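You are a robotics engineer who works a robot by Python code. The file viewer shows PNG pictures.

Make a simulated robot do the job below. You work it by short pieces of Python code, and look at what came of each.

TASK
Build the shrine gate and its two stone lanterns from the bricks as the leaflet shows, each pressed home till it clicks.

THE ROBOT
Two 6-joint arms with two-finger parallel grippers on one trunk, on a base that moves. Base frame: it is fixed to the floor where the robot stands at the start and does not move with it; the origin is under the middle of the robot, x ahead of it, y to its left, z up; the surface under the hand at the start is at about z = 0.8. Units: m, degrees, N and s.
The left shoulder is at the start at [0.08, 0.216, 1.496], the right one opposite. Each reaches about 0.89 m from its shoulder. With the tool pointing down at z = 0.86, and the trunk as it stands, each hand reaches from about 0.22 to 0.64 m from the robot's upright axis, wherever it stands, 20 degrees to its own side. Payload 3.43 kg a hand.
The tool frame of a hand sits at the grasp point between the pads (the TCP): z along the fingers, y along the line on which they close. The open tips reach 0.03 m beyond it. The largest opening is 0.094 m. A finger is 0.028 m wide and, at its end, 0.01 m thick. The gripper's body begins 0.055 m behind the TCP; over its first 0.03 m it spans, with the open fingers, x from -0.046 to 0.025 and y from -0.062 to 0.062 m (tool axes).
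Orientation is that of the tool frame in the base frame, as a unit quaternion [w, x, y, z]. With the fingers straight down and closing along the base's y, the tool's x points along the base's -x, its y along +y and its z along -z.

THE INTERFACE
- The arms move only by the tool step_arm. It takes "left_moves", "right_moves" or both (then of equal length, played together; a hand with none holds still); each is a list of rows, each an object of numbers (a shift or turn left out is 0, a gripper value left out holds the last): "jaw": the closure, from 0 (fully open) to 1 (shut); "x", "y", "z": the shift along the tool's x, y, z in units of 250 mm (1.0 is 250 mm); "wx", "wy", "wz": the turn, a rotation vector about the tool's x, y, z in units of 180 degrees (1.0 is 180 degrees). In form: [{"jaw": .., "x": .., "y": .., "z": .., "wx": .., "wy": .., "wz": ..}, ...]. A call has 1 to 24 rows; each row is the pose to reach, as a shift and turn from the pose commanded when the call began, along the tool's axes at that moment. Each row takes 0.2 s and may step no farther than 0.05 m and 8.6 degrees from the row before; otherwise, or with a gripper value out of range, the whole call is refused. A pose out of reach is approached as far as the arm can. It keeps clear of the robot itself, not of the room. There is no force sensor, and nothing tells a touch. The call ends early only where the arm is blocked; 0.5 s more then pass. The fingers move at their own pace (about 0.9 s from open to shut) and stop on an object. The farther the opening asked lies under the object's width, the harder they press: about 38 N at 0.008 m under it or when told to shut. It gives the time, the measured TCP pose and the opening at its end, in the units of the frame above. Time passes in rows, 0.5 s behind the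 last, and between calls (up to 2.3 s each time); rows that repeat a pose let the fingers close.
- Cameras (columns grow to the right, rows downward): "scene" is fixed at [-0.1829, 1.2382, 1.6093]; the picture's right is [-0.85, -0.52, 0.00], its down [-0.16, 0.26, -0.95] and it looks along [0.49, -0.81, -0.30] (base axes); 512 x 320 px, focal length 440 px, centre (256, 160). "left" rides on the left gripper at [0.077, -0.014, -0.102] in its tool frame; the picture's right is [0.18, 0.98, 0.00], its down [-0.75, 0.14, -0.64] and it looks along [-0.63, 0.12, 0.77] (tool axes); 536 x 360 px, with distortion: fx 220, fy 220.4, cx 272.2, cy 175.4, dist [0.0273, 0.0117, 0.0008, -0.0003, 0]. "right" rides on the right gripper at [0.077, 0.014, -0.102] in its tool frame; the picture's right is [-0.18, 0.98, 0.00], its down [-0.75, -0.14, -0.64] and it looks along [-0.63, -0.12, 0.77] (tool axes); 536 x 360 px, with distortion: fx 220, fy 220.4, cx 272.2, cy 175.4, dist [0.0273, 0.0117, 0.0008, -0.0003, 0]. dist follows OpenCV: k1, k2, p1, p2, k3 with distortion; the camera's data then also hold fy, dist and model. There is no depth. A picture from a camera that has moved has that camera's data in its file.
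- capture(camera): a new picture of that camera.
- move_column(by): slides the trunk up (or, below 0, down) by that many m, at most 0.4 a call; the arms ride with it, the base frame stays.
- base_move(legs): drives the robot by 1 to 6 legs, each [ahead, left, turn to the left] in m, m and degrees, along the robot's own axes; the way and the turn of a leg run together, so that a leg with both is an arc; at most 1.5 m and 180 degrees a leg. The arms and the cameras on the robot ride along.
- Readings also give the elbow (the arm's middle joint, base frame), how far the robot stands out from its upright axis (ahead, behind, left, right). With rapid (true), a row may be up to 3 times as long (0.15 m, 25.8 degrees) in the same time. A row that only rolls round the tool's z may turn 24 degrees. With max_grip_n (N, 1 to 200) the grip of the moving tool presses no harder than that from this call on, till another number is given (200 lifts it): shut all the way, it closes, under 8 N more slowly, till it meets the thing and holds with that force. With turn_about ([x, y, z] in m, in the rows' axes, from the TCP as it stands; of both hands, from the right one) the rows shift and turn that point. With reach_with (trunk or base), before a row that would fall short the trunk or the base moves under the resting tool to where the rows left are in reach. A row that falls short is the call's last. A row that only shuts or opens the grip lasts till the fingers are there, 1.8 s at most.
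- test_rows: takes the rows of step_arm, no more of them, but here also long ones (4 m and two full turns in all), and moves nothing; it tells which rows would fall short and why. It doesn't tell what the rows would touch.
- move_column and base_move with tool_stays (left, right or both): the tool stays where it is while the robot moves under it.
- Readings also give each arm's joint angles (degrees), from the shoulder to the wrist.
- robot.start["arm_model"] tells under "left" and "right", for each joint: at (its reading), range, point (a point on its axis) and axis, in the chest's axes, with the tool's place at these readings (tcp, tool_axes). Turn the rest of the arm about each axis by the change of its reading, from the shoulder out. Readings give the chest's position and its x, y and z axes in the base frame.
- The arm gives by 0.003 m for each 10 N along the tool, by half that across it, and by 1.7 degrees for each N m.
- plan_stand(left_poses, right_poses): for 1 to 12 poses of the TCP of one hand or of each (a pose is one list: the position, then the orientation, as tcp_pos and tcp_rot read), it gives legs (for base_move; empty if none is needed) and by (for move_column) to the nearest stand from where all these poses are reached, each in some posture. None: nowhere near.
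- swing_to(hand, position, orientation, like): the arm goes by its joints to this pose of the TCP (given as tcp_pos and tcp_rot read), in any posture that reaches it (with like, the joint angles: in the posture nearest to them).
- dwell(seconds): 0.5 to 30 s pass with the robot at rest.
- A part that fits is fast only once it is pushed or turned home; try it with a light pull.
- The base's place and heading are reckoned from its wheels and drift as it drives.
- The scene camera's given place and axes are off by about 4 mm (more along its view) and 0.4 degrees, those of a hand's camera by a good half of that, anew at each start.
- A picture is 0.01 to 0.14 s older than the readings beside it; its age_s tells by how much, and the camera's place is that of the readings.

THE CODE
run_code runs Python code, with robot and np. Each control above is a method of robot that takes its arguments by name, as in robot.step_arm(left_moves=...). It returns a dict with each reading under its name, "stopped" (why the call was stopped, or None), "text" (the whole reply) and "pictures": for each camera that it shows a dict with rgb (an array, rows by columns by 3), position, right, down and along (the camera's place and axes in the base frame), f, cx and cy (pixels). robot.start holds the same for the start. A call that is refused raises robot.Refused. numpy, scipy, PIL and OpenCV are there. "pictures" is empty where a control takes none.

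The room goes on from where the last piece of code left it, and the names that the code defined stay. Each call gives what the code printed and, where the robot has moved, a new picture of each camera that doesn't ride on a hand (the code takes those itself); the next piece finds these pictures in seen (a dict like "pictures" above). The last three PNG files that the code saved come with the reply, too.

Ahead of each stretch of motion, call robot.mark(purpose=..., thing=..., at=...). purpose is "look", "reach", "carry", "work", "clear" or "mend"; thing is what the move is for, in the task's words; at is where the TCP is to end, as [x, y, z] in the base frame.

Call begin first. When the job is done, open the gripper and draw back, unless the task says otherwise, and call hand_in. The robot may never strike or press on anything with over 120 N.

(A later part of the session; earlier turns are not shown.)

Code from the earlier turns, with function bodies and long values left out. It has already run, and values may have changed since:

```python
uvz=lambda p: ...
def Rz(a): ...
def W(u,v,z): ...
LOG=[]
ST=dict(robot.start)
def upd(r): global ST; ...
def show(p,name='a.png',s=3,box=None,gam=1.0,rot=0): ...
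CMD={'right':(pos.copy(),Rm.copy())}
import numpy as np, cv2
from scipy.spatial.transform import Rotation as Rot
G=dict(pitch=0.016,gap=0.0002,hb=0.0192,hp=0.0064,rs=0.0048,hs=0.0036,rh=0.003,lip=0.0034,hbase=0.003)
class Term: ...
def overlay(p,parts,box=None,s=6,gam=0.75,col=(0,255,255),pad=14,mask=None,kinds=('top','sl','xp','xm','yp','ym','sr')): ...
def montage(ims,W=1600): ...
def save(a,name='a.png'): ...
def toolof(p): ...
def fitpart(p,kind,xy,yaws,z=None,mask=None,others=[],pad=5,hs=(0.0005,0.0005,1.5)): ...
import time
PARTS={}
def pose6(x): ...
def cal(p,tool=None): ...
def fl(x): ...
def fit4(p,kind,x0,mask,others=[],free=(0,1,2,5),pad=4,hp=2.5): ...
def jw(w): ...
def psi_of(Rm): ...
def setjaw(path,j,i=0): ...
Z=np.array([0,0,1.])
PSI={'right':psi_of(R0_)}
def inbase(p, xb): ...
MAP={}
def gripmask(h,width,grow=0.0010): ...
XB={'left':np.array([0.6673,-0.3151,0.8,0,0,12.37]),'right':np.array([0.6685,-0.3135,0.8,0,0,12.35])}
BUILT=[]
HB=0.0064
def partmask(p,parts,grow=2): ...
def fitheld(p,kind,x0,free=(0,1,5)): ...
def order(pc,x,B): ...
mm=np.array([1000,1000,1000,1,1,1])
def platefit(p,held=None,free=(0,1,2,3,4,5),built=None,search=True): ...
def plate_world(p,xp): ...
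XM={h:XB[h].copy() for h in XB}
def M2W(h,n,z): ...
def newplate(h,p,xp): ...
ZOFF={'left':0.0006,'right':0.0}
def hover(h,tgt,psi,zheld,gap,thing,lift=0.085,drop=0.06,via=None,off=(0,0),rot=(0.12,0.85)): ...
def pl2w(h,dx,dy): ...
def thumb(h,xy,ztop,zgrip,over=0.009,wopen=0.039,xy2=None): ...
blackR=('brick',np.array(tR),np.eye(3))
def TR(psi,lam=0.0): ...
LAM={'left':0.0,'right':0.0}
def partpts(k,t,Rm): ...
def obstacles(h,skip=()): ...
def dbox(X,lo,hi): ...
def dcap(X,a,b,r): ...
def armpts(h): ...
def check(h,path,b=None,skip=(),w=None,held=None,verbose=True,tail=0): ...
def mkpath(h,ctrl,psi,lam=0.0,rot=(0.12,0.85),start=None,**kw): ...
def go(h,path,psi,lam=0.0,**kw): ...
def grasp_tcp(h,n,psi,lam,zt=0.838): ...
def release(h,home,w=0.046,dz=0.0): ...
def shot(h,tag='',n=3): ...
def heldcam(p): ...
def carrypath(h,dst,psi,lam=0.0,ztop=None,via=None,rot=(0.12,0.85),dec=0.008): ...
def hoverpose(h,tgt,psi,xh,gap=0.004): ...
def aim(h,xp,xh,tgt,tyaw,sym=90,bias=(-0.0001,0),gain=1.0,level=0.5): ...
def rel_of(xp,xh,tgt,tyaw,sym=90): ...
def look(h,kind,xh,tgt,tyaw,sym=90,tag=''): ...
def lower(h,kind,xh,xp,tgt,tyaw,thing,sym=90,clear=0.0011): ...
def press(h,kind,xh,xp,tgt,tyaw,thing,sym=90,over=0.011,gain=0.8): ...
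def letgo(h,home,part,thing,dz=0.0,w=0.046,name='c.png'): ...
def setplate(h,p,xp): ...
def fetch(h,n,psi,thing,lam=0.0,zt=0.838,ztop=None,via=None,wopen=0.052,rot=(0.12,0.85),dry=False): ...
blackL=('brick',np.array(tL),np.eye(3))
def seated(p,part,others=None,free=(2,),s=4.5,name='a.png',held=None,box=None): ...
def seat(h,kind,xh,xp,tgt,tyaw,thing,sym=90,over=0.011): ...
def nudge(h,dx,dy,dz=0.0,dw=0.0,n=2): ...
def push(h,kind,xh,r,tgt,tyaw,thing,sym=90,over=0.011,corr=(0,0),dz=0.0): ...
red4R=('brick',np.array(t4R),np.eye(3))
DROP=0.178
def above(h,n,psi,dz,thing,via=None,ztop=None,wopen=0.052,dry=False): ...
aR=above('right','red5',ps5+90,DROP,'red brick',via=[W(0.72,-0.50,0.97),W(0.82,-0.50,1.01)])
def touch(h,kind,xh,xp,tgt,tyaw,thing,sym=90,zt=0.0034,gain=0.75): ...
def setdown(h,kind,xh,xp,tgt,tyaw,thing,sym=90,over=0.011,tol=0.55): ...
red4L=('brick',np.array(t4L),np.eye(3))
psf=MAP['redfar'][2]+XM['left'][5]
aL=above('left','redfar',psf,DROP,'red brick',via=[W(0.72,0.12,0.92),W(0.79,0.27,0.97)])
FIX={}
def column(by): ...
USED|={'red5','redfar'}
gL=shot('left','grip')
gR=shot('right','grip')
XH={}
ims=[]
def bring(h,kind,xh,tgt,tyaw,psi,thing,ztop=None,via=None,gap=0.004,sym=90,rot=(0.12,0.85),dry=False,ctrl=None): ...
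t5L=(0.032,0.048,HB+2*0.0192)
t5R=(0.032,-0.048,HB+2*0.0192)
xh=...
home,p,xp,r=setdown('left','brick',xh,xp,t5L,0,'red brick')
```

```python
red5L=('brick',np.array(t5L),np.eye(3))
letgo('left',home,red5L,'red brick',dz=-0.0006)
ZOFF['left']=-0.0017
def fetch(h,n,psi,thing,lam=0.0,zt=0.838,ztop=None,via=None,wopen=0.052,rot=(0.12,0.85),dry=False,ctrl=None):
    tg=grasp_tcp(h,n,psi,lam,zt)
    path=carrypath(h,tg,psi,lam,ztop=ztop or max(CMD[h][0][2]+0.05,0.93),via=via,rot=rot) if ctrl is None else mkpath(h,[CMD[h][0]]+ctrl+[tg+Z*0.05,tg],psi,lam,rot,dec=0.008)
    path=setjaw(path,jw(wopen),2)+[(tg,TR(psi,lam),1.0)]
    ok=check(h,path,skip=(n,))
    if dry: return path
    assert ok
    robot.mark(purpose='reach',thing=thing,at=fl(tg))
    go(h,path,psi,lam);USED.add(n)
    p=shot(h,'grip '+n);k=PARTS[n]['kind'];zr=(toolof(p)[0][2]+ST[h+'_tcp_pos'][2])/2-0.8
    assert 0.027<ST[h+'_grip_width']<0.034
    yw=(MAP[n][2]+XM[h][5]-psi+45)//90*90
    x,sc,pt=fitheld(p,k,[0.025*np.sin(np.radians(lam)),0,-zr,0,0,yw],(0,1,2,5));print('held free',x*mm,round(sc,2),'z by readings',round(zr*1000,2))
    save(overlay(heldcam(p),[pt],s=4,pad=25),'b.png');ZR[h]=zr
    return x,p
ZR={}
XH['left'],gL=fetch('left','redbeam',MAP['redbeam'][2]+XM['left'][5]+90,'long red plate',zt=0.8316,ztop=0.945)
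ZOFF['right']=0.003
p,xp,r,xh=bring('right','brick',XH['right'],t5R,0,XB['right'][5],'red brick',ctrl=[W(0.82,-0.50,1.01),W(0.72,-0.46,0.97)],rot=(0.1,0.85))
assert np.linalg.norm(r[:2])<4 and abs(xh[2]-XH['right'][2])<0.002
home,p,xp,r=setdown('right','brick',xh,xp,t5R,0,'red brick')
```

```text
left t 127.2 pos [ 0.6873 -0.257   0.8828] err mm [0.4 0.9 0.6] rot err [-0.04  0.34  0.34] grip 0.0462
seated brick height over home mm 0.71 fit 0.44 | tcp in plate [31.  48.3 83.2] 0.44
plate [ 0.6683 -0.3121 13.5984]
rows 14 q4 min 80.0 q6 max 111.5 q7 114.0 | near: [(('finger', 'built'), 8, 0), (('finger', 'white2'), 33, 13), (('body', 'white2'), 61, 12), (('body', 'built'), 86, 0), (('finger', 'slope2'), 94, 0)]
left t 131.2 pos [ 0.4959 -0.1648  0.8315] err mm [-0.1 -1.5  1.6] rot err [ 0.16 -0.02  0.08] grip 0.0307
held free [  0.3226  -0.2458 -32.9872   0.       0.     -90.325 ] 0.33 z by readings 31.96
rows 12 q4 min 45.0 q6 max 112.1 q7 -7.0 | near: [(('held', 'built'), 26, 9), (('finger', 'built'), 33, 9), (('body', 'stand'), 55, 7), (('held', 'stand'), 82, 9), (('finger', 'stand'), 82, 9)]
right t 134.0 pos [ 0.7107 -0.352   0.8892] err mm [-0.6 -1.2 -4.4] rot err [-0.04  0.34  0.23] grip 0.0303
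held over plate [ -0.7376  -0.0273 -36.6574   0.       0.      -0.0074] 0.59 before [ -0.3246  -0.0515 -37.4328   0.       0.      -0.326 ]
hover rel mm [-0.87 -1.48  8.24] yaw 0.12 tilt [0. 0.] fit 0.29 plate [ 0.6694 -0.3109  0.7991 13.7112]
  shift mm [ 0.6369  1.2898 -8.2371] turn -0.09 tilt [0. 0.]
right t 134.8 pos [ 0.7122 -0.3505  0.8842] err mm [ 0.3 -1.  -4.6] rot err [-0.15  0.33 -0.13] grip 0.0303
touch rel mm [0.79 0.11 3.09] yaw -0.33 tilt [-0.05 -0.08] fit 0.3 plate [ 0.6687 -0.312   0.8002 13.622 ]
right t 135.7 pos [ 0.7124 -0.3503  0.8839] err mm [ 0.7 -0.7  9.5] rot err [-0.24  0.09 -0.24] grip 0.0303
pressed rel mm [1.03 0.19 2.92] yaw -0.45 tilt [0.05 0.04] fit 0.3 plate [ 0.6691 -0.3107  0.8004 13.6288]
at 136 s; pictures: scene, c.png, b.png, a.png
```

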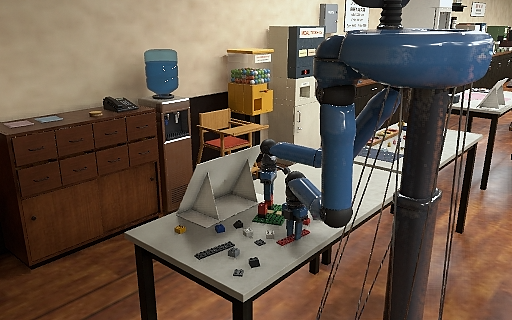

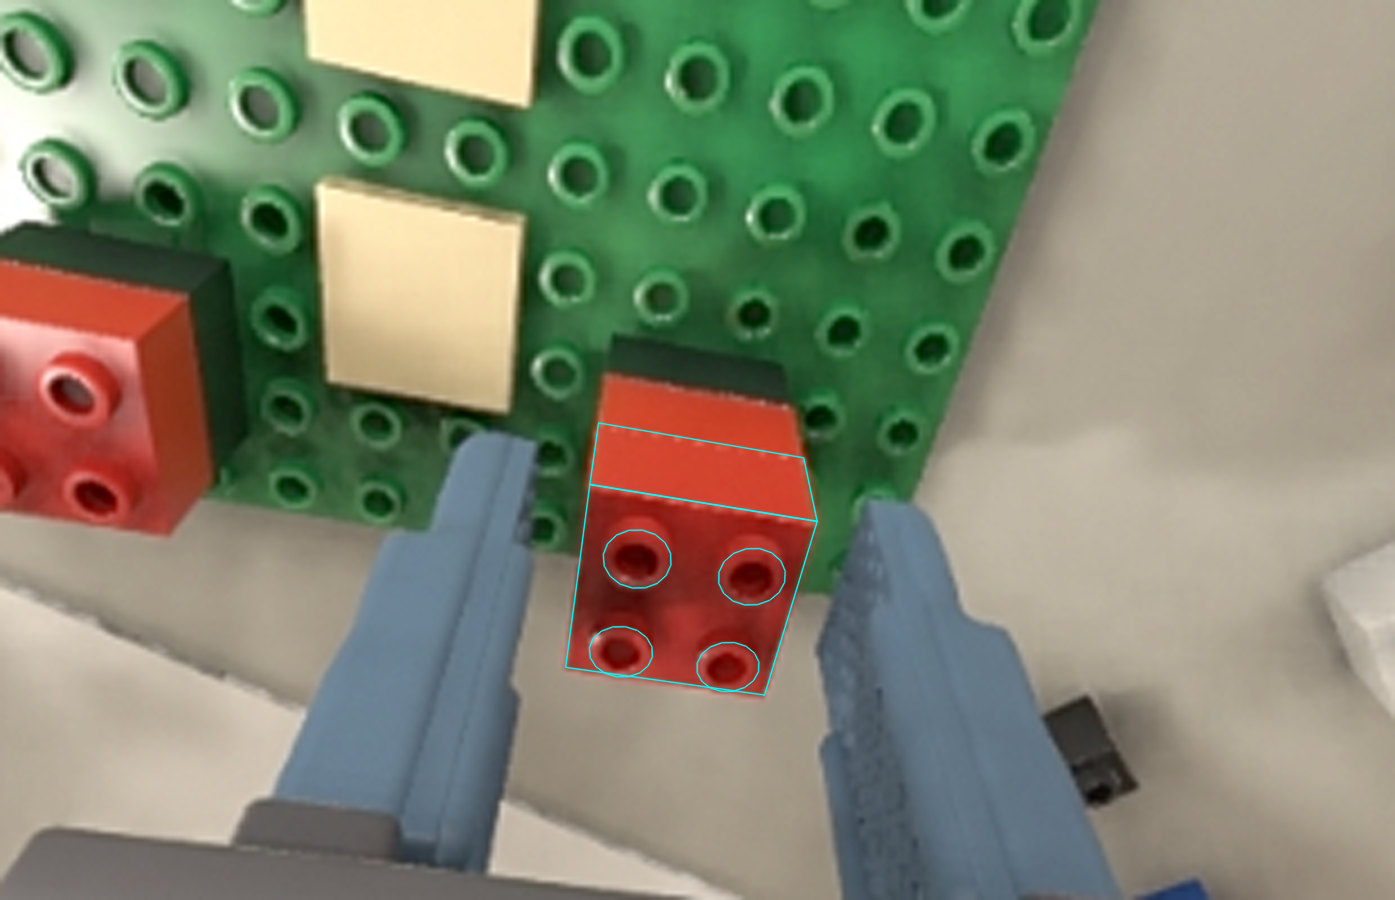

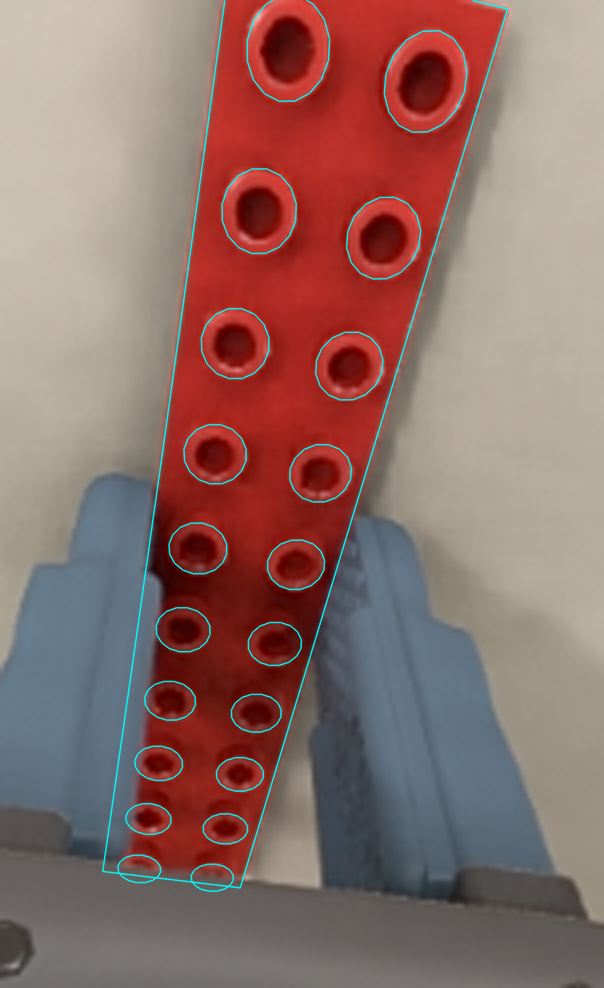

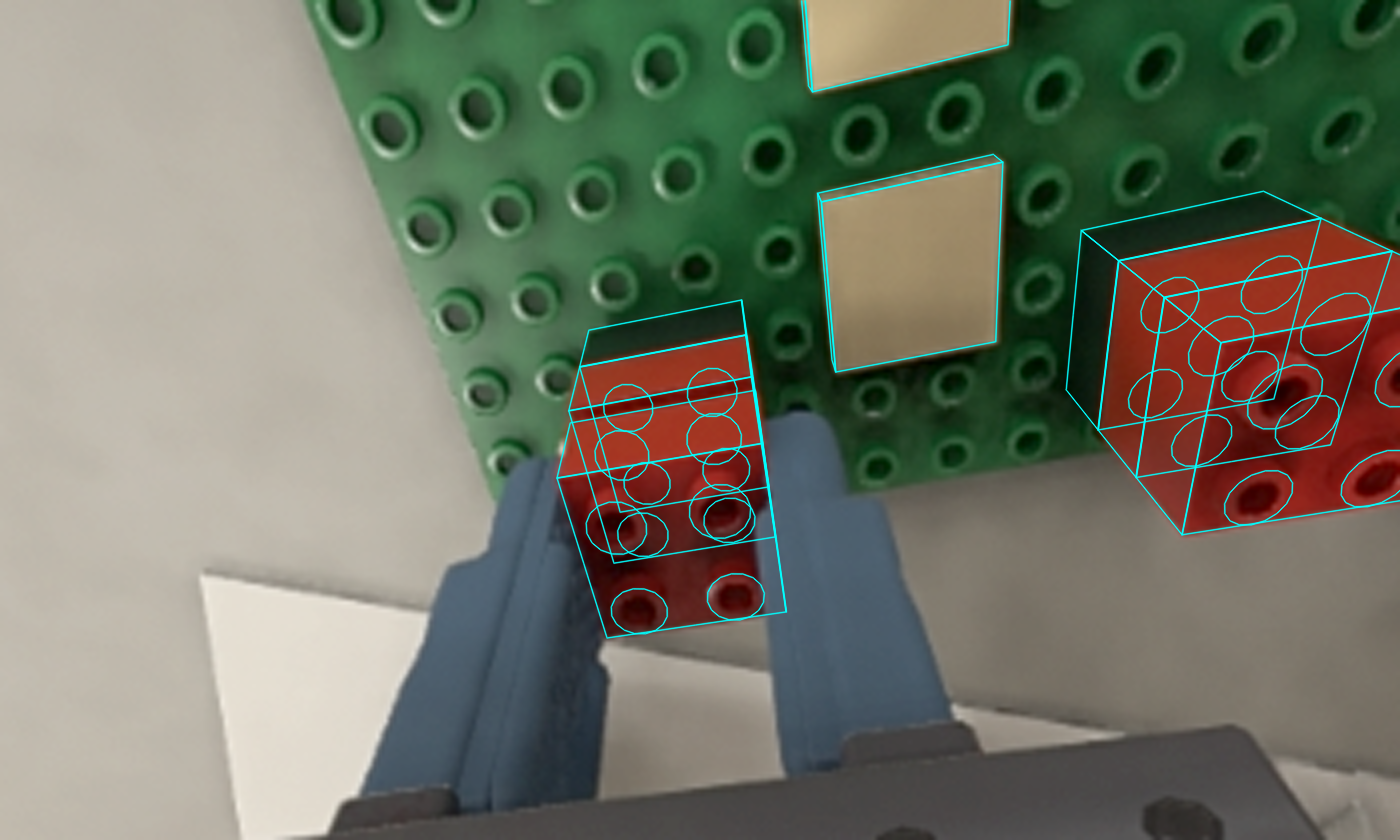

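```python
def lm(fun,x0,h,it=12,tol=0.03):
    x=np.array(x0,float); h=np.array(h,float); r=fun(x); n=len(x); I=np.eye(n); fails=0
    for _ in range(it):
        J=np.stack([(fun(x+I[i]*h[i])-fun(x-I[i]*h[i]))/2 for i in range(n)],1)
        A=J.T@J; g=J.T@r; best=None
        for lam_,ks in((1e-4,(4,2,1,0.4)),(3e-2,(1.5,0.6))):
            d=-np.linalg.solve(A+lam_*np.diag(np.diag(A))+1e-9*I,g)
            for k in ks:
                r2=fun(x+k*d*h)
                if best is None or r2@r2<best[0]: best=(r2@r2,k*d,r2)
        if best[0]>=r@r:
            fails+=1
            if fails>1: break
            h=h*0.6; continue
        x=x+best[1]*h; r=best[2]
        if np.abs(best[1]).max()<tol: break
    return x,r
for fr in((0,1,2,5),(0,1,2,3,4,5)): print(fitheld(p,'brick',xh,fr)[0]*mm)
xp,sc,pp,pc,m=platefit(p,('brick',*pose6(xh)));print(xp*mm,rel_of(xp,xh,t5R,0))
q=inbase(pc,xp)
for b_,oth in((red4R,[blackR]),(blackR,[]),(red5L,[blackL,red4L])):
    print(fit4(q,'brick',[*b_[1],0,0,0],m|(partmask(q,[red4R],1) if b_ is blackR else False),others=oth,free=(0,1),pad=3)[0]*mm)
show(p,'a.png',12,(215,70,330,175),0.6)
```

```text
[ -0.6649  -0.1594 -36.6373   0.       0.      -0.0421]
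[ -0.58    -0.1277 -36.5191   0.0684  -0.5086  -0.0204]
[-34.1246  47.5415 -84.3243   0.0395  -0.0261   0.4558] (array([1.0295, 0.1999, 2.8845]), np.float64(-0.46318111976183474))
[ 31.7583 -48.0977  25.6      0.       0.       0.    ]
[ 32.1389 -47.9701   6.4      0.       0.       0.    ]
[32.1422 48.0608 44.8     0.      0.      0.    ]
at 136 s; pictures: a.png
```

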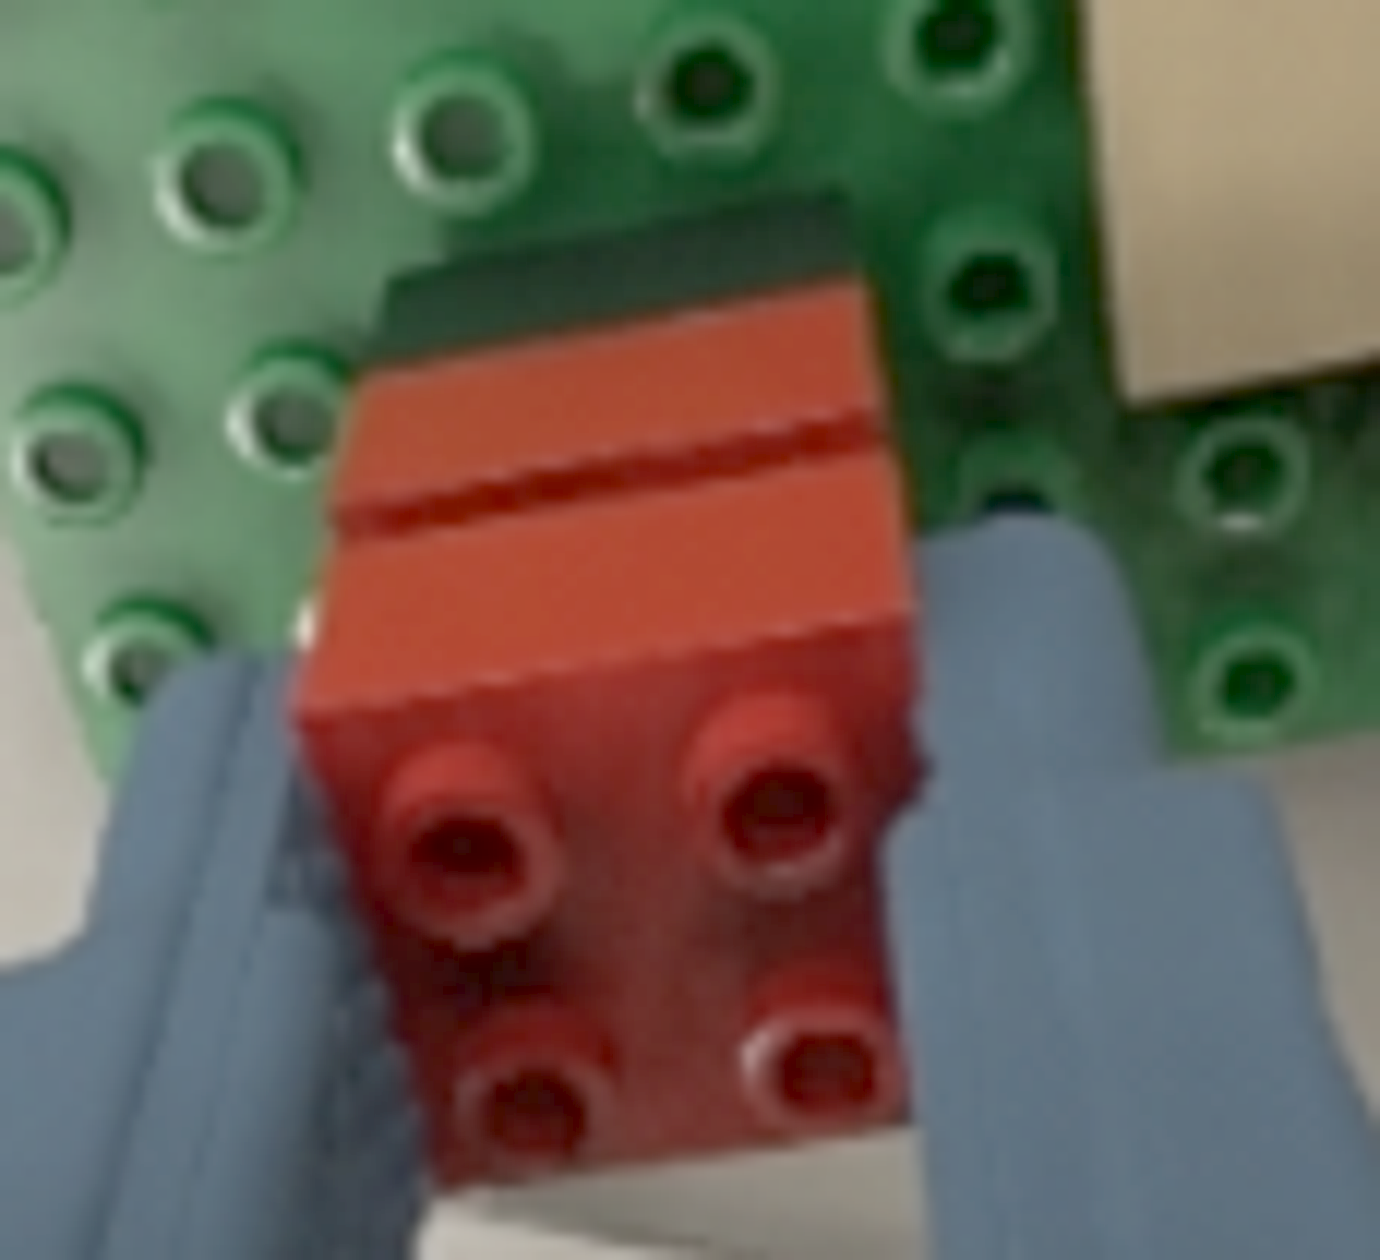

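```python
BX=0.4;aim.__defaults__=(90,(-BX/1000,0),1.0,0.6)
def finish(h,kind,xh,xp,r,tgt,tyaw,thing,sym=90,over=0.011,tol=0.45,ytol=0.7,by=None,n=3):
    by=(-0.12 if h=='right' else 0.0) if by is None else by
    for k in range(n+1):
        e=r[:2]-(Rz(PSI[h]-XB[h][5])@[BX,by,0])[:2];y=rel_of(xp,xh,tgt,tyaw,sym)[1]
        if np.linalg.norm(e)<tol and abs(y)<ytol: break
        if k==n: print('NOT PRESSED');return None,None,xp,r
        dz=-0.4 if r[2]>4.3 else 0.0
        nudge(h,*(-0.75*e),dz,dw=-y*0.7 if abs(y)>ytol*0.5 else 0)
        p,xp,r,pp,pc=look(h,kind,xh,tgt,tyaw,sym,'slid')
    return push(h,kind,xh,r,tgt,tyaw,thing,sym,over,corr=-0.5*e,dz=0.0003)
def setdown(h,kind,xh,xp,tgt,tyaw,thing,sym=90,**kw):
    home,p,xp,r=touch(h,kind,xh,xp,tgt,tyaw,thing,sym)
    return finish(h,kind,xh,xp,r,tgt,tyaw,thing,sym,**kw)
h='right';h2=home+pl2w(h,-0.0003,-0.00025)
robot.mark(purpose='mend',thing='red brick',at=fl(h2))
ps=PSI[h]+0.25
go(h,[(home+Z*0.001,TR(PSI[h]),None),(h2+Z*0.0033,TR(ps),None)],ps)
p,xp,r,pp,pc=look(h,'brick',xh,t5R,0,tag='eased')
home,p,xp,r=finish(h,'brick',xh,xp,r,t5R,0,'red brick',over=0.012)
```

```text
right t 136.7 pos [ 0.7124 -0.3504  0.8838] err mm [ 0.9 -0.5 -4.9] rot err [-0.25  0.2  -0.04] grip 0.0303
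eased rel mm [ 0.42 -0.17  2.51] yaw 0.14 tilt [-0.11 -0.13] fit 0.3 plate [ 0.6695 -0.311   0.8    13.5612]
right t 137.6 pos [ 0.7129 -0.3513  0.8799] err mm [ 1.4 -1.4  6. ] rot err [-0.17 -0.48 -0.04] grip 0.0303
pressed rel mm [ 0.63 -0.16 -1.13] yaw 0.12 tilt [0.21 0.39] fit 0.3 plate [ 0.6678 -0.3112  0.7998 13.5861]
at 138 s; pictures: scene, a.png
```

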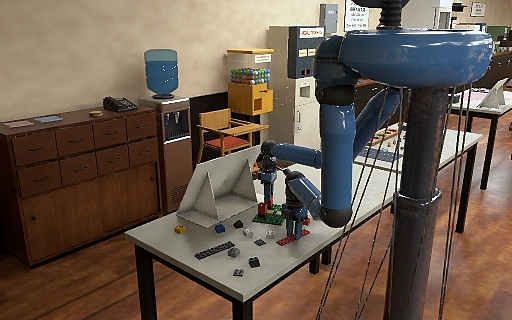

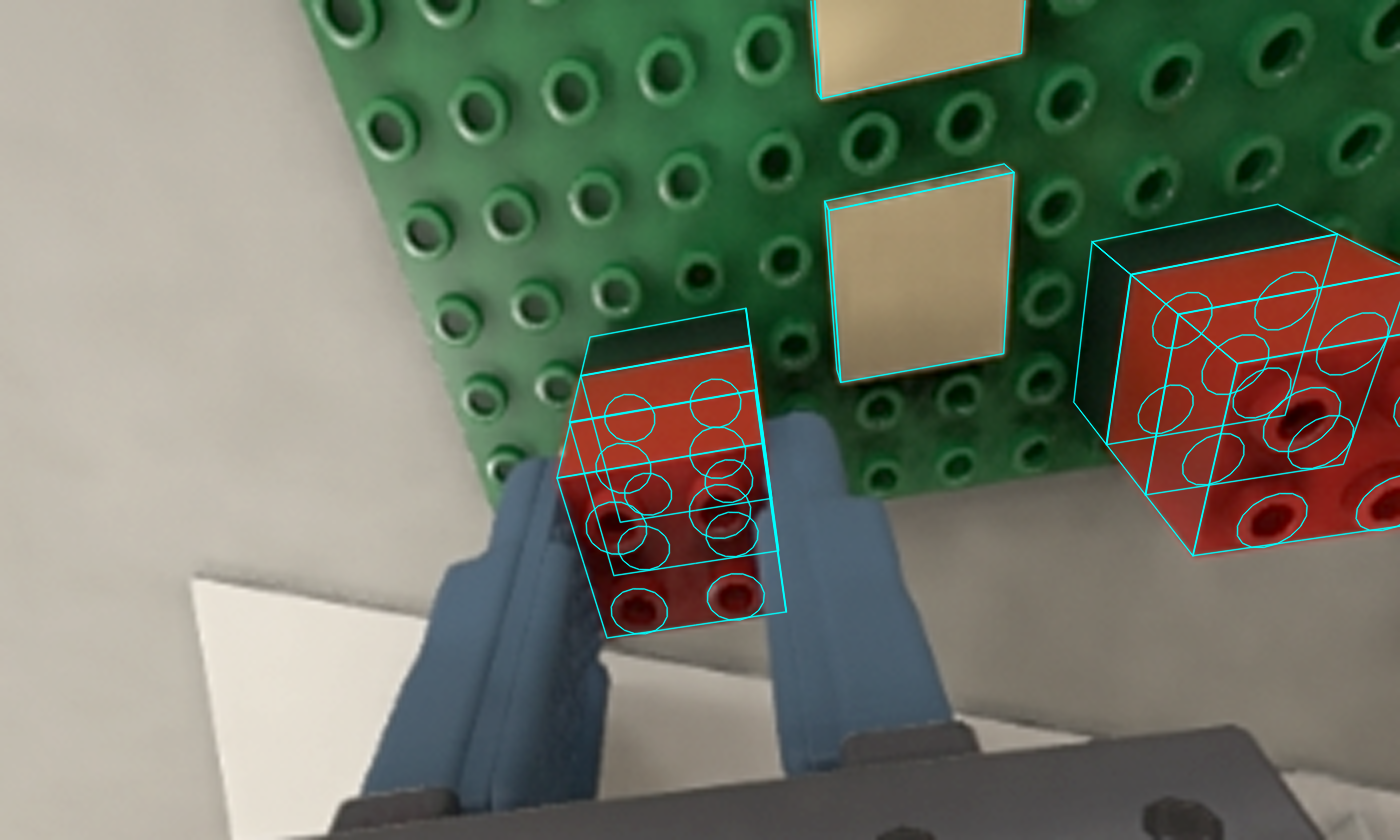

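```python
red5R=('brick',np.array(t5R),np.eye(3))
letgo('right',home,red5R,'red brick',dz=-0.0005)
ZOFF['right']=0.0042
XH['right'],gR=fetch('right','red3',MAP['red3'][2]+XM['right'][5],'red brick',ztop=0.95)
ZOFF['left']=-0.0012
t6=(0.032,0.0,HB+3*0.0192);psi=XB['left'][5]+90
path=bring('left','beam',XH['left'],t6,0,psi,'long red plate',ztop=0.955,sym=180,dry=True)
for p_,R_,_ in path: print(uvz(p_).round(3),round(psi_of(R_),1))
```

```text
right t 138.8 pos [ 0.7139 -0.3509  0.8824] err mm [ 2.4 -1.  -3. ] rot err [ 0.2   0.25 -0.04] grip 0.0465
seated brick height over home mm -0.03 fit 0.42 | tcp in plate [ 33.2 -49.1  82.1] 0.3
plate [ 0.6688 -0.3117 13.4614]
rows 11 q4 min 76.0 q6 max 110.3 q7 8.0 | near: [(('finger', 'built'), 11, 0), (('body', 'stand'), 60, 0), (('finger', 'stand'), 74, 0), (('finger', 'grey2'), 84, 9), (('arm', 'arm'), 84, 0)]
right t 141.8 pos [ 0.5774 -0.4744  0.8388] err mm [ 2.4 -0.8 -3.4] rot err [ 0.39  0.28 -0.37] grip 0.0307
held free [ -1.9074   0.0924 -38.7639   0.       0.      -0.2401] 0.66 z by readings 38.44
rows 11 q4 min 69.0 q6 max 114.6 q7 142.0 | near: [(('held', 'built'), 21, 8), (('held', 'white2'), 28, 0), (('finger', 'built'), 29, 8), (('held', 'dg1'), 39, 0), (('finger', 'white2'), 45, 0)]
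[ 0.517 -0.075  0.847] 73.3
[ 0.52  -0.076  0.881] 73.4
[ 0.537 -0.084  0.92 ] 78.2
[ 0.572 -0.1    0.94 ] 85.3
[ 0.611 -0.118  0.945] 91.5
[ 0.651 -0.137  0.944] 96.6
[ 0.685 -0.152  0.939] 100.4
[ 0.712 -0.165  0.932] 102.9
[ 0.73  -0.174  0.922] 103.5
[ 0.74  -0.178  0.911] 103.5
[ 0.742 -0.179  0.904] 103.5
at 142 s; pictures: scene, c.png, b.png
```

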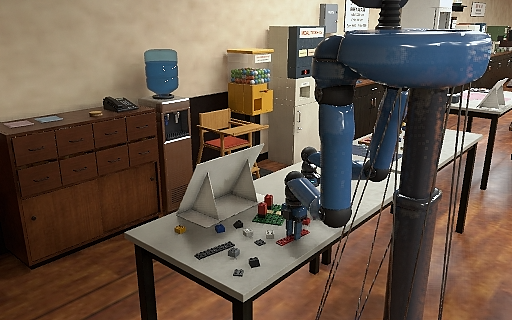

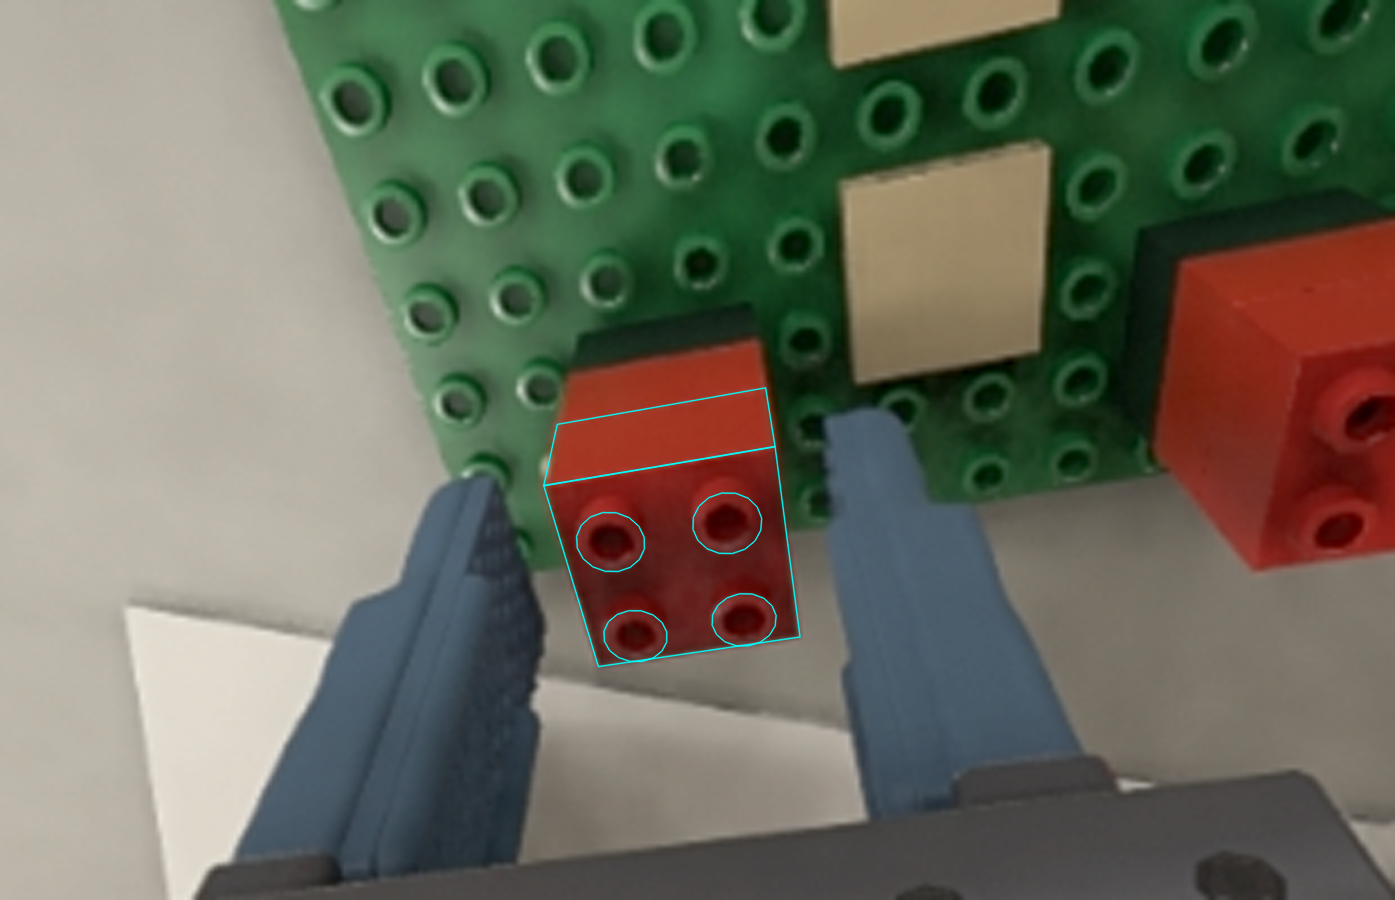

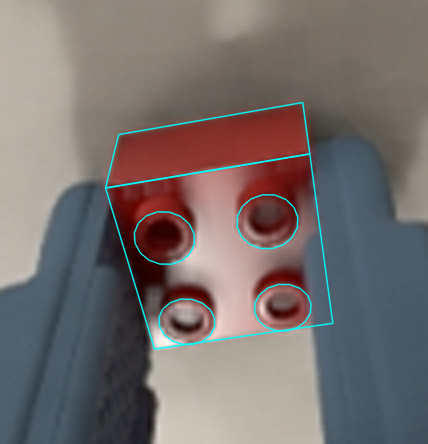

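```python
p0=CMD['left'][0]
p,xp,r,xh=bring('left','beam',XH['left'],t6,0,psi,'long red plate',sym=180,ctrl=[p0+Z*0.07,W(0.56,-0.095,0.925),W(0.70,-0.16,0.955)],gap=0.005)
show(p,'b.png',3)
x6=fitheld(p,'beam',xh,(0,1,2,3,4,5))[0];print(x6*mm)
```

```text
rows 11 q4 min 69.0 q6 max 111.2 q7 142.0 | near: [(('held', 'built'), 24, 8), (('held', 'white2'), 27, 0), (('finger', 'built'), 35, 8), (('held', 'dg1'), 38, 0), (('finger', 'white2'), 44, 0)]
left t 144.5 pos [ 0.6985 -0.3041  0.9069] err mm [-0.9  0.8  1.7] rot err [-0.2   0.3   0.05] grip 0.0307
held over plate [  0.2214  -0.1145 -32.8168   0.       0.     -90.1986] 0.48 before [  0.3226  -0.2458 -32.9872   0.       0.     -90.325 ]
hover rel mm [-2.66  0.18  9.45] yaw -0.03 tilt [0. 0.] fit 0.22 plate [ 0.6701 -0.3116  0.8009 13.2588]
[  0.0811  -0.0168 -32.6214   0.836    0.4662 -90.1307]
at 144 s; pictures: scene, a.png, b.png
```

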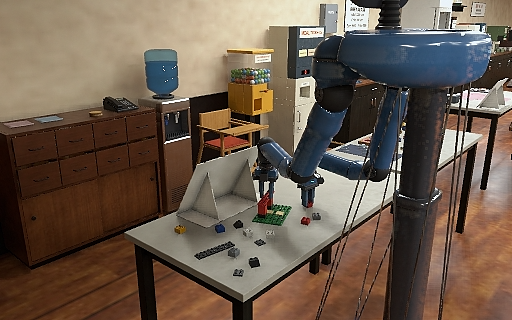

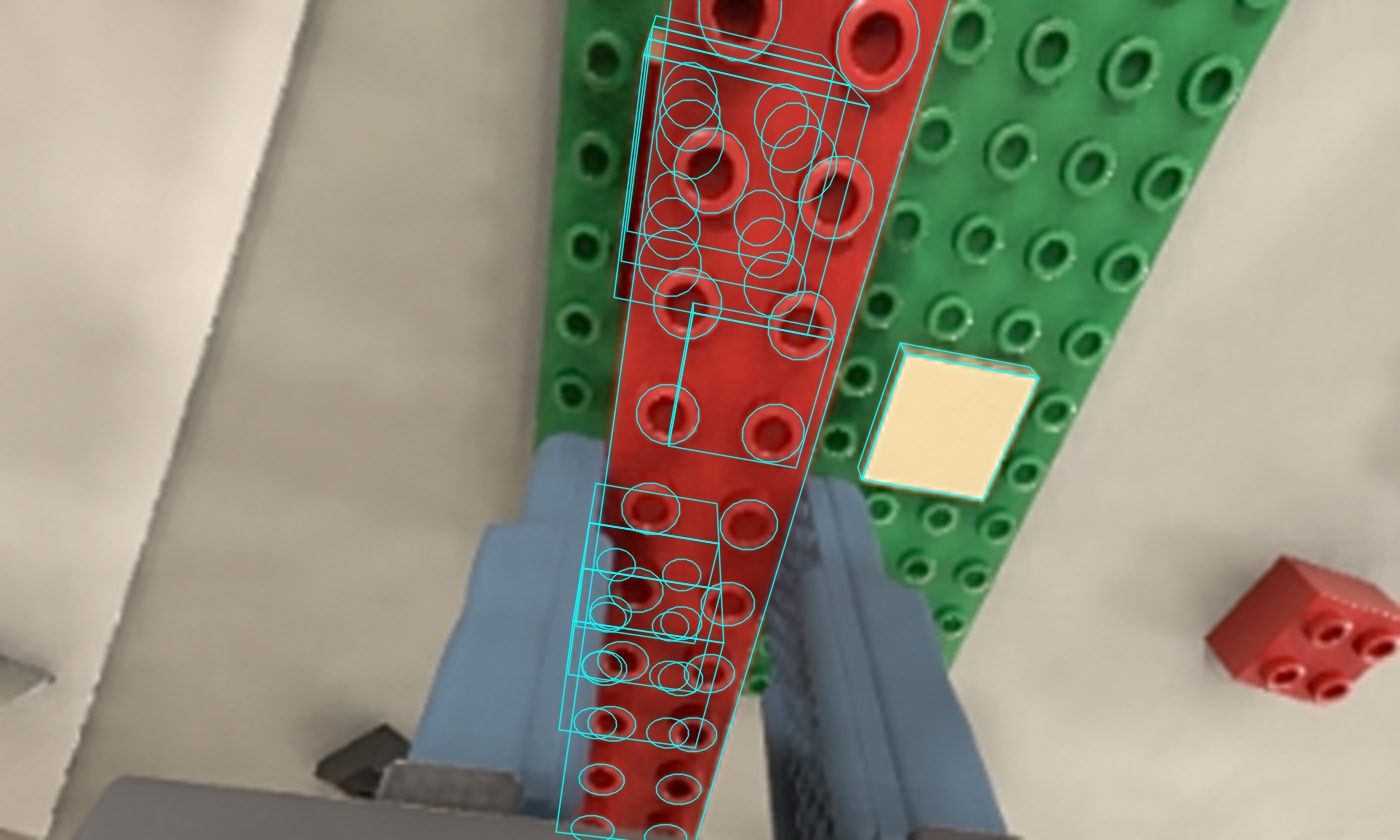

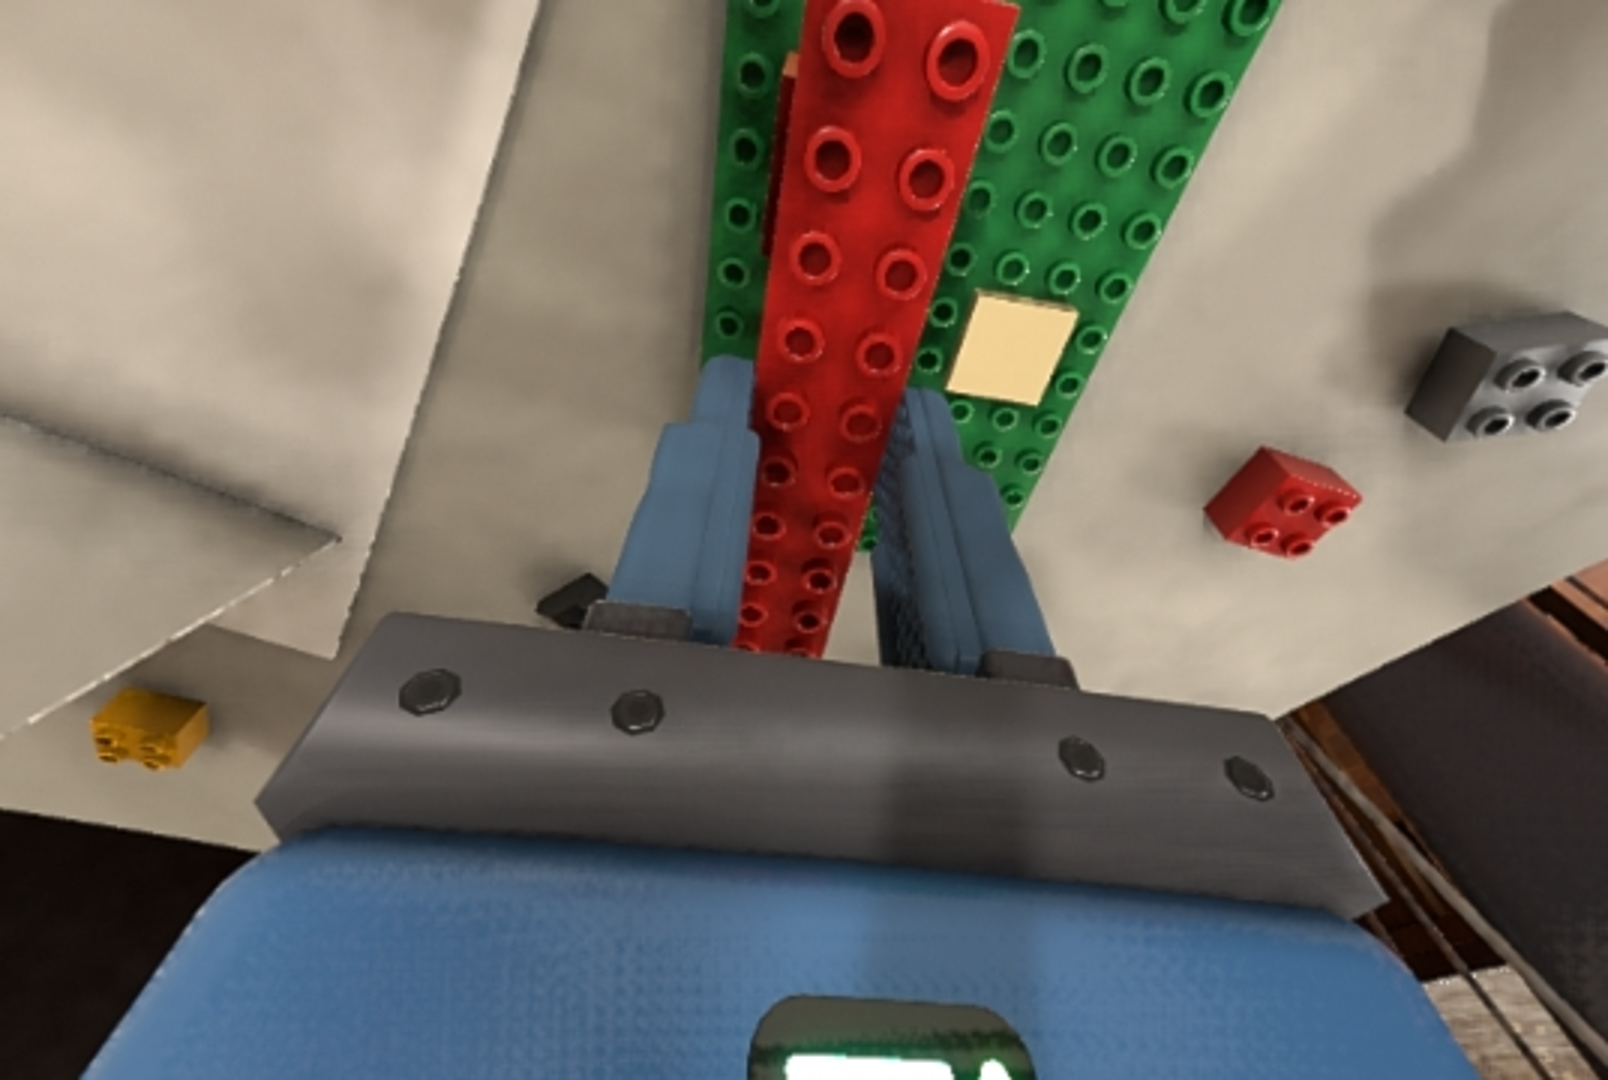

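```python
def fitbase(p,x0,mask,free=(0,1,2,3,4,5),built=[],it=10,hs=(0.0004,0.0004,0.0004,0.25,0.25,0.25),hp=2.5,ss=3):
    x0=np.array(x0,float); free=list(free)
    def mk(y):
        x=x0.copy();x[free]=y;t,Rm=pose6(x)
        return [('base',t,Rm)]+[(k,t+Rm@tt,Rm@RR) for k,tt,RR in built]
    T=Term(p,mk(x0[free]),mask,pad=4,ss=ss,hp=hp)
    fun=lambda y:T.res(p,mk(y));y=x0[free];h=np.array(hs)[free];I=np.eye(len(y));J=None
    for k in range(it):
        if k%3==0: J=np.stack([(fun(y+I[i]*h[i])-fun(y-I[i]*h[i]))/2 for i in range(len(y))],1)
        r=fun(y);d=-np.linalg.lstsq(J,r,rcond=None)[0]*1.6;d*=min(1,2.0/np.abs(d).max());y=y+d*h
        if np.abs(d).max()<0.03: break
    r=fun(y);x=x0.copy();x[free]=y
    return x,(r@r)/(T.y**2).sum(),mk(y)
def platefit(p,held=None,free=(0,1,2,3,4,5),built=None,search=True):
    h=p['cam'];pc=heldcam(p);m=gripmask(h,p.get('w',ST[h+'_grip_width']))
    if held is not None: m=m|partmask(pc,[held])
    t,Rm=toolof(p);ps=psi_of(Rm);c=Rz(-ps)@(XB[h][:3]-t)
    tl=-np.degrees(Rot.from_matrix(Rz(-ps)@Rm@TR(0,p.get('lam',0)).T).as_rotvec())
    c=Rot.from_rotvec(np.radians([tl[0],tl[1],0])).apply(c)
    x0=np.r_[c,tl[0],tl[1],XB[h][5]-ps];B=order(pc,x0,BUILT if built is None else built)
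    def go_(x0):
        x,sc,pp=fitbase(pc,x0,m,free=(0,1,2,5),built=B,hs=(.0008,.0008,.001,.4,.4,.5),hp=4,it=6,ss=2)
        return fitbase(pc,x,m,free=free,built=B,hs=(.0003,.0003,.0006,.6,.6,.25),ss=4,it=9)
    x,sc,pp=go_(x0)
    if sc>0.7 and search:
        def mk(x):
            t,Rm=pose6(x);return [('base',t,Rm)]+[(k,t+Rm@tt,Rm@RR) for k,tt,RR in B]
        T=Term(pc,mk(x0),m,pad=12,ss=2,hp=4)
        cands=[x0+[dx,dy,0,0,0,dw] for dx in np.arange(-.008,.0081,.002) for dy in np.arange(-.008,.0081,.002) for dw in(-2,0,2)]
        x1=min(cands,key=lambda x:(T.res(pc,mk(x))**2).sum());x,sc,pp=go_(x1)
    p['tl']=tl
    return x,sc,pp,pc,m
t0=time.time()
xp,sc,pp,pc,m=platefit(p,('beam',*pose6(xh)));print(xp*mm,sc,p['tl'],rel_of(xp,xh,t6,0,180),time.time()-t0)
rl=[x for x in LOG if x['tag']=='released' and x['rgb'] is not None and 'w' in x]
for i,q in enumerate(rl):
    x,sc_,_,_,_=platefit(q,built=BUILT[:3+i]);print(q['cam'],x[3:5].round(2),q['tl'][:2].round(2),(x[3:5]-q['tl'][:2]).round(2),round(sc_,2))
```

```text
[   0.1791   29.2197 -106.3484   -0.201     0.0598  -90.1625] 0.21862147479488267 [-0.0914 -0.0872 -0.0001] (array([-2.408 ,  0.0496,  9.4283]), np.float64(-0.03615453435463678)) 4.3605711460113525
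right [-0.1  0.7] [-0.07 -0.17] [-0.03  0.87] 0.8
left [-0.37  0.21] [-0.16  0.07] [-0.21  0.13] 0.49
right [-0.31 -0.44] [-0.08 -0.01] [-0.23 -0.43] 0.75
left [-0.24  0.04] [-0.03 -0.12] [-0.21  0.16] 0.45
left [-0.37 -0.12] [-0.09 -0.23] [-0.28  0.11] 0.43
right [-0.22  0.05] [-0.21 -0.21] [-0.01  0.26] 0.3
at 144 s; pictures: none, as the robot has not moved
```

```python
def fitbase(p,x0,mask,free=(0,1,2,3,4,5),built=[],it=10,hs=(0.0004,0.0004,0.0004,0.25,0.25,0.25),hp=2.5,ss=3):
    x0=np.array(x0,float); free=list(free)
    def mk(y):
        x=x0.copy();x[free]=y;t,Rm=pose6(x)
        return [('base',t,Rm)]+[(k,t+Rm@tt,Rm@RR) for k,tt,RR in built]
    T=Term(p,mk(x0[free]),mask,pad=4,ss=ss,hp=hp)
    fun=lambda y:T.res(p,mk(y));y=x0[free];h=np.array(hs)[free];I=np.eye(len(y));r=fun(y)
    for k in range(it):
        J=np.stack([(fun(y+I[i]*h[i])-fun(y-I[i]*h[i]))/2 for i in range(len(y))],1)
        d=-np.linalg.lstsq(J,r,rcond=None)[0];d*=min(1,1.5/np.abs(d).max())
        c=[(kk,fun(y+kk*d*h)) for kk in(1,1.8,3)];kk,r2=min(c,key=lambda t:t[1]@t[1])
        if r2@r2>(r@r)*1.002: break
        y=y+kk*d*h;r=r2
        if np.abs(kk*d).max()<0.06: break
    x=x0.copy();x[free]=y
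    return x,(r@r)/(T.y**2).sum(),mk(y)
for i,q in enumerate(rl):
    if q['cam']=='right': x,sc_,_,_,_=platefit(q,built=BUILT[:3+i]);print(q['cam'],x[3:5].round(2),(x[3:5]-q['tl'][:2]).round(2),round(sc_,2))
xp,sc,pp,pc,m=platefit(p,('beam',*pose6(xh)));print(xp*mm,sc,rel_of(xp,xh,t6,0,180))
home,p,xp,r=touch('left','beam',xh,xp,t6,0,'long red plate',sym=180,gain=0.85)
x,sc,pt=fitheld(p,'beam',xh,(0,1,2,4,5));print(x*mm)
save(overlay(heldcam(p),[pt],box=(180,0,400,220),s=5,gam=0.6))
```

```text
right [-0.06 -0.17] [ 0.01 -0.  ] 0.35
right [-0.09  0.05] [-0.01  0.06] 0.39
right [-0.31  0.07] [-0.1   0.27] 0.3
[   0.1736   29.2123 -106.1681   -0.178    -0.0215  -90.1662] 0.2110786467857895 (array([-2.4458,  0.161 ,  9.2599]), np.float64(-0.03242675021367347))
  shift mm [ 1.9749  0.6772 -9.26  ] turn 0.03 tilt [-0.18 -0.02]
left t 145.4 pos [ 0.701  -0.3035  0.9013] err mm [-0.4  0.7  2. ] rot err [-0.2   0.3   0.02] grip 0.0307
touch rel mm [0.3  0.21 4.02] yaw -0.05 tilt [-0.23 -0.12] fit 0.2 plate [ 0.6697 -0.3117  0.8001 13.3163]
[  0.0219  -0.1449 -32.4504   0.       0.5517 -90.1063]
at 145 s; pictures: scene, a.png
```

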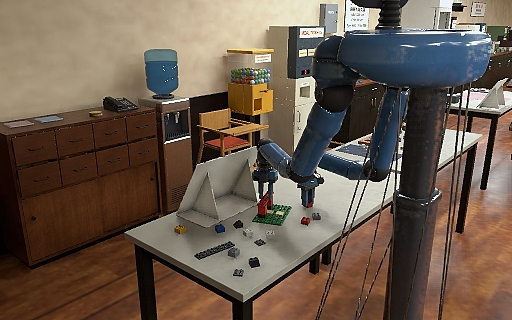

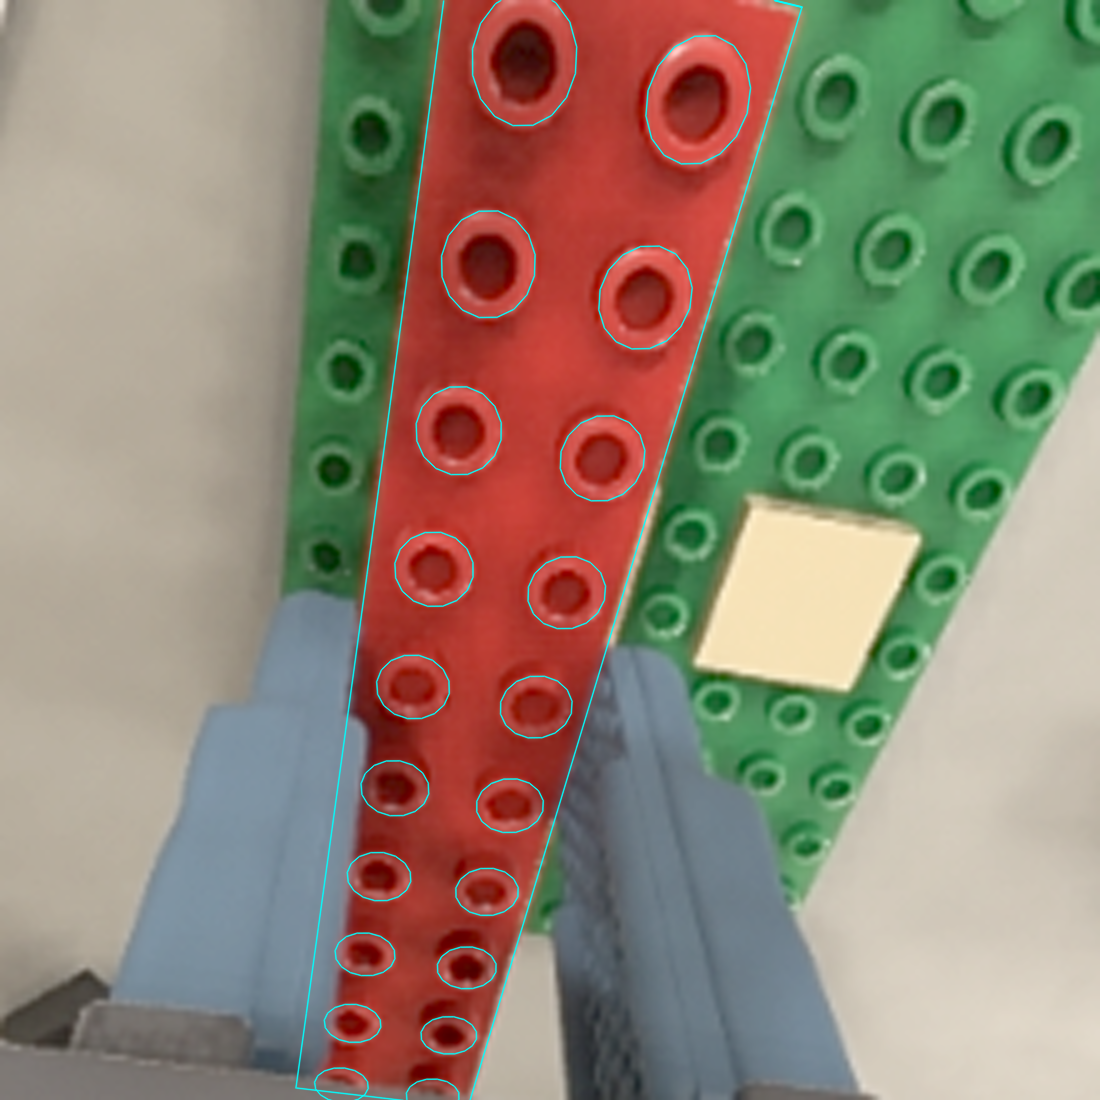

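```python
home,p,xp,r=push('left','beam',xh,r,t6,0,'long red plate',sym=180,over=0.009,corr=(-0.3,0.1),dz=0.0003)
x,sc,pt=fitheld(p,'beam',xh,(0,1,2,4,5));print(x*mm,rel_of(xp,x,t6,0,180))
pr=shot('right');show(pr,'b.png',3)
```

```text
left t 146.7 pos [ 0.7022 -0.3034  0.8964] err mm [ 1.1  0.8 10.4] rot err [-0.07 -0.09 -0.14] grip 0.0307
pressed rel mm [ 0.16  0.2  -0.21] yaw 0.06 tilt [ 0.05 -0.14] fit 0.22 plate [ 0.6692 -0.3115  0.7999 13.2428]
[  0.1045  -0.148  -32.5237   0.       0.3409 -90.0932] (array([0.1981, 0.0878, 0.0793]), np.float64(0.16904931725565575))
at 147 s; pictures: scene, a.png, b.png
```

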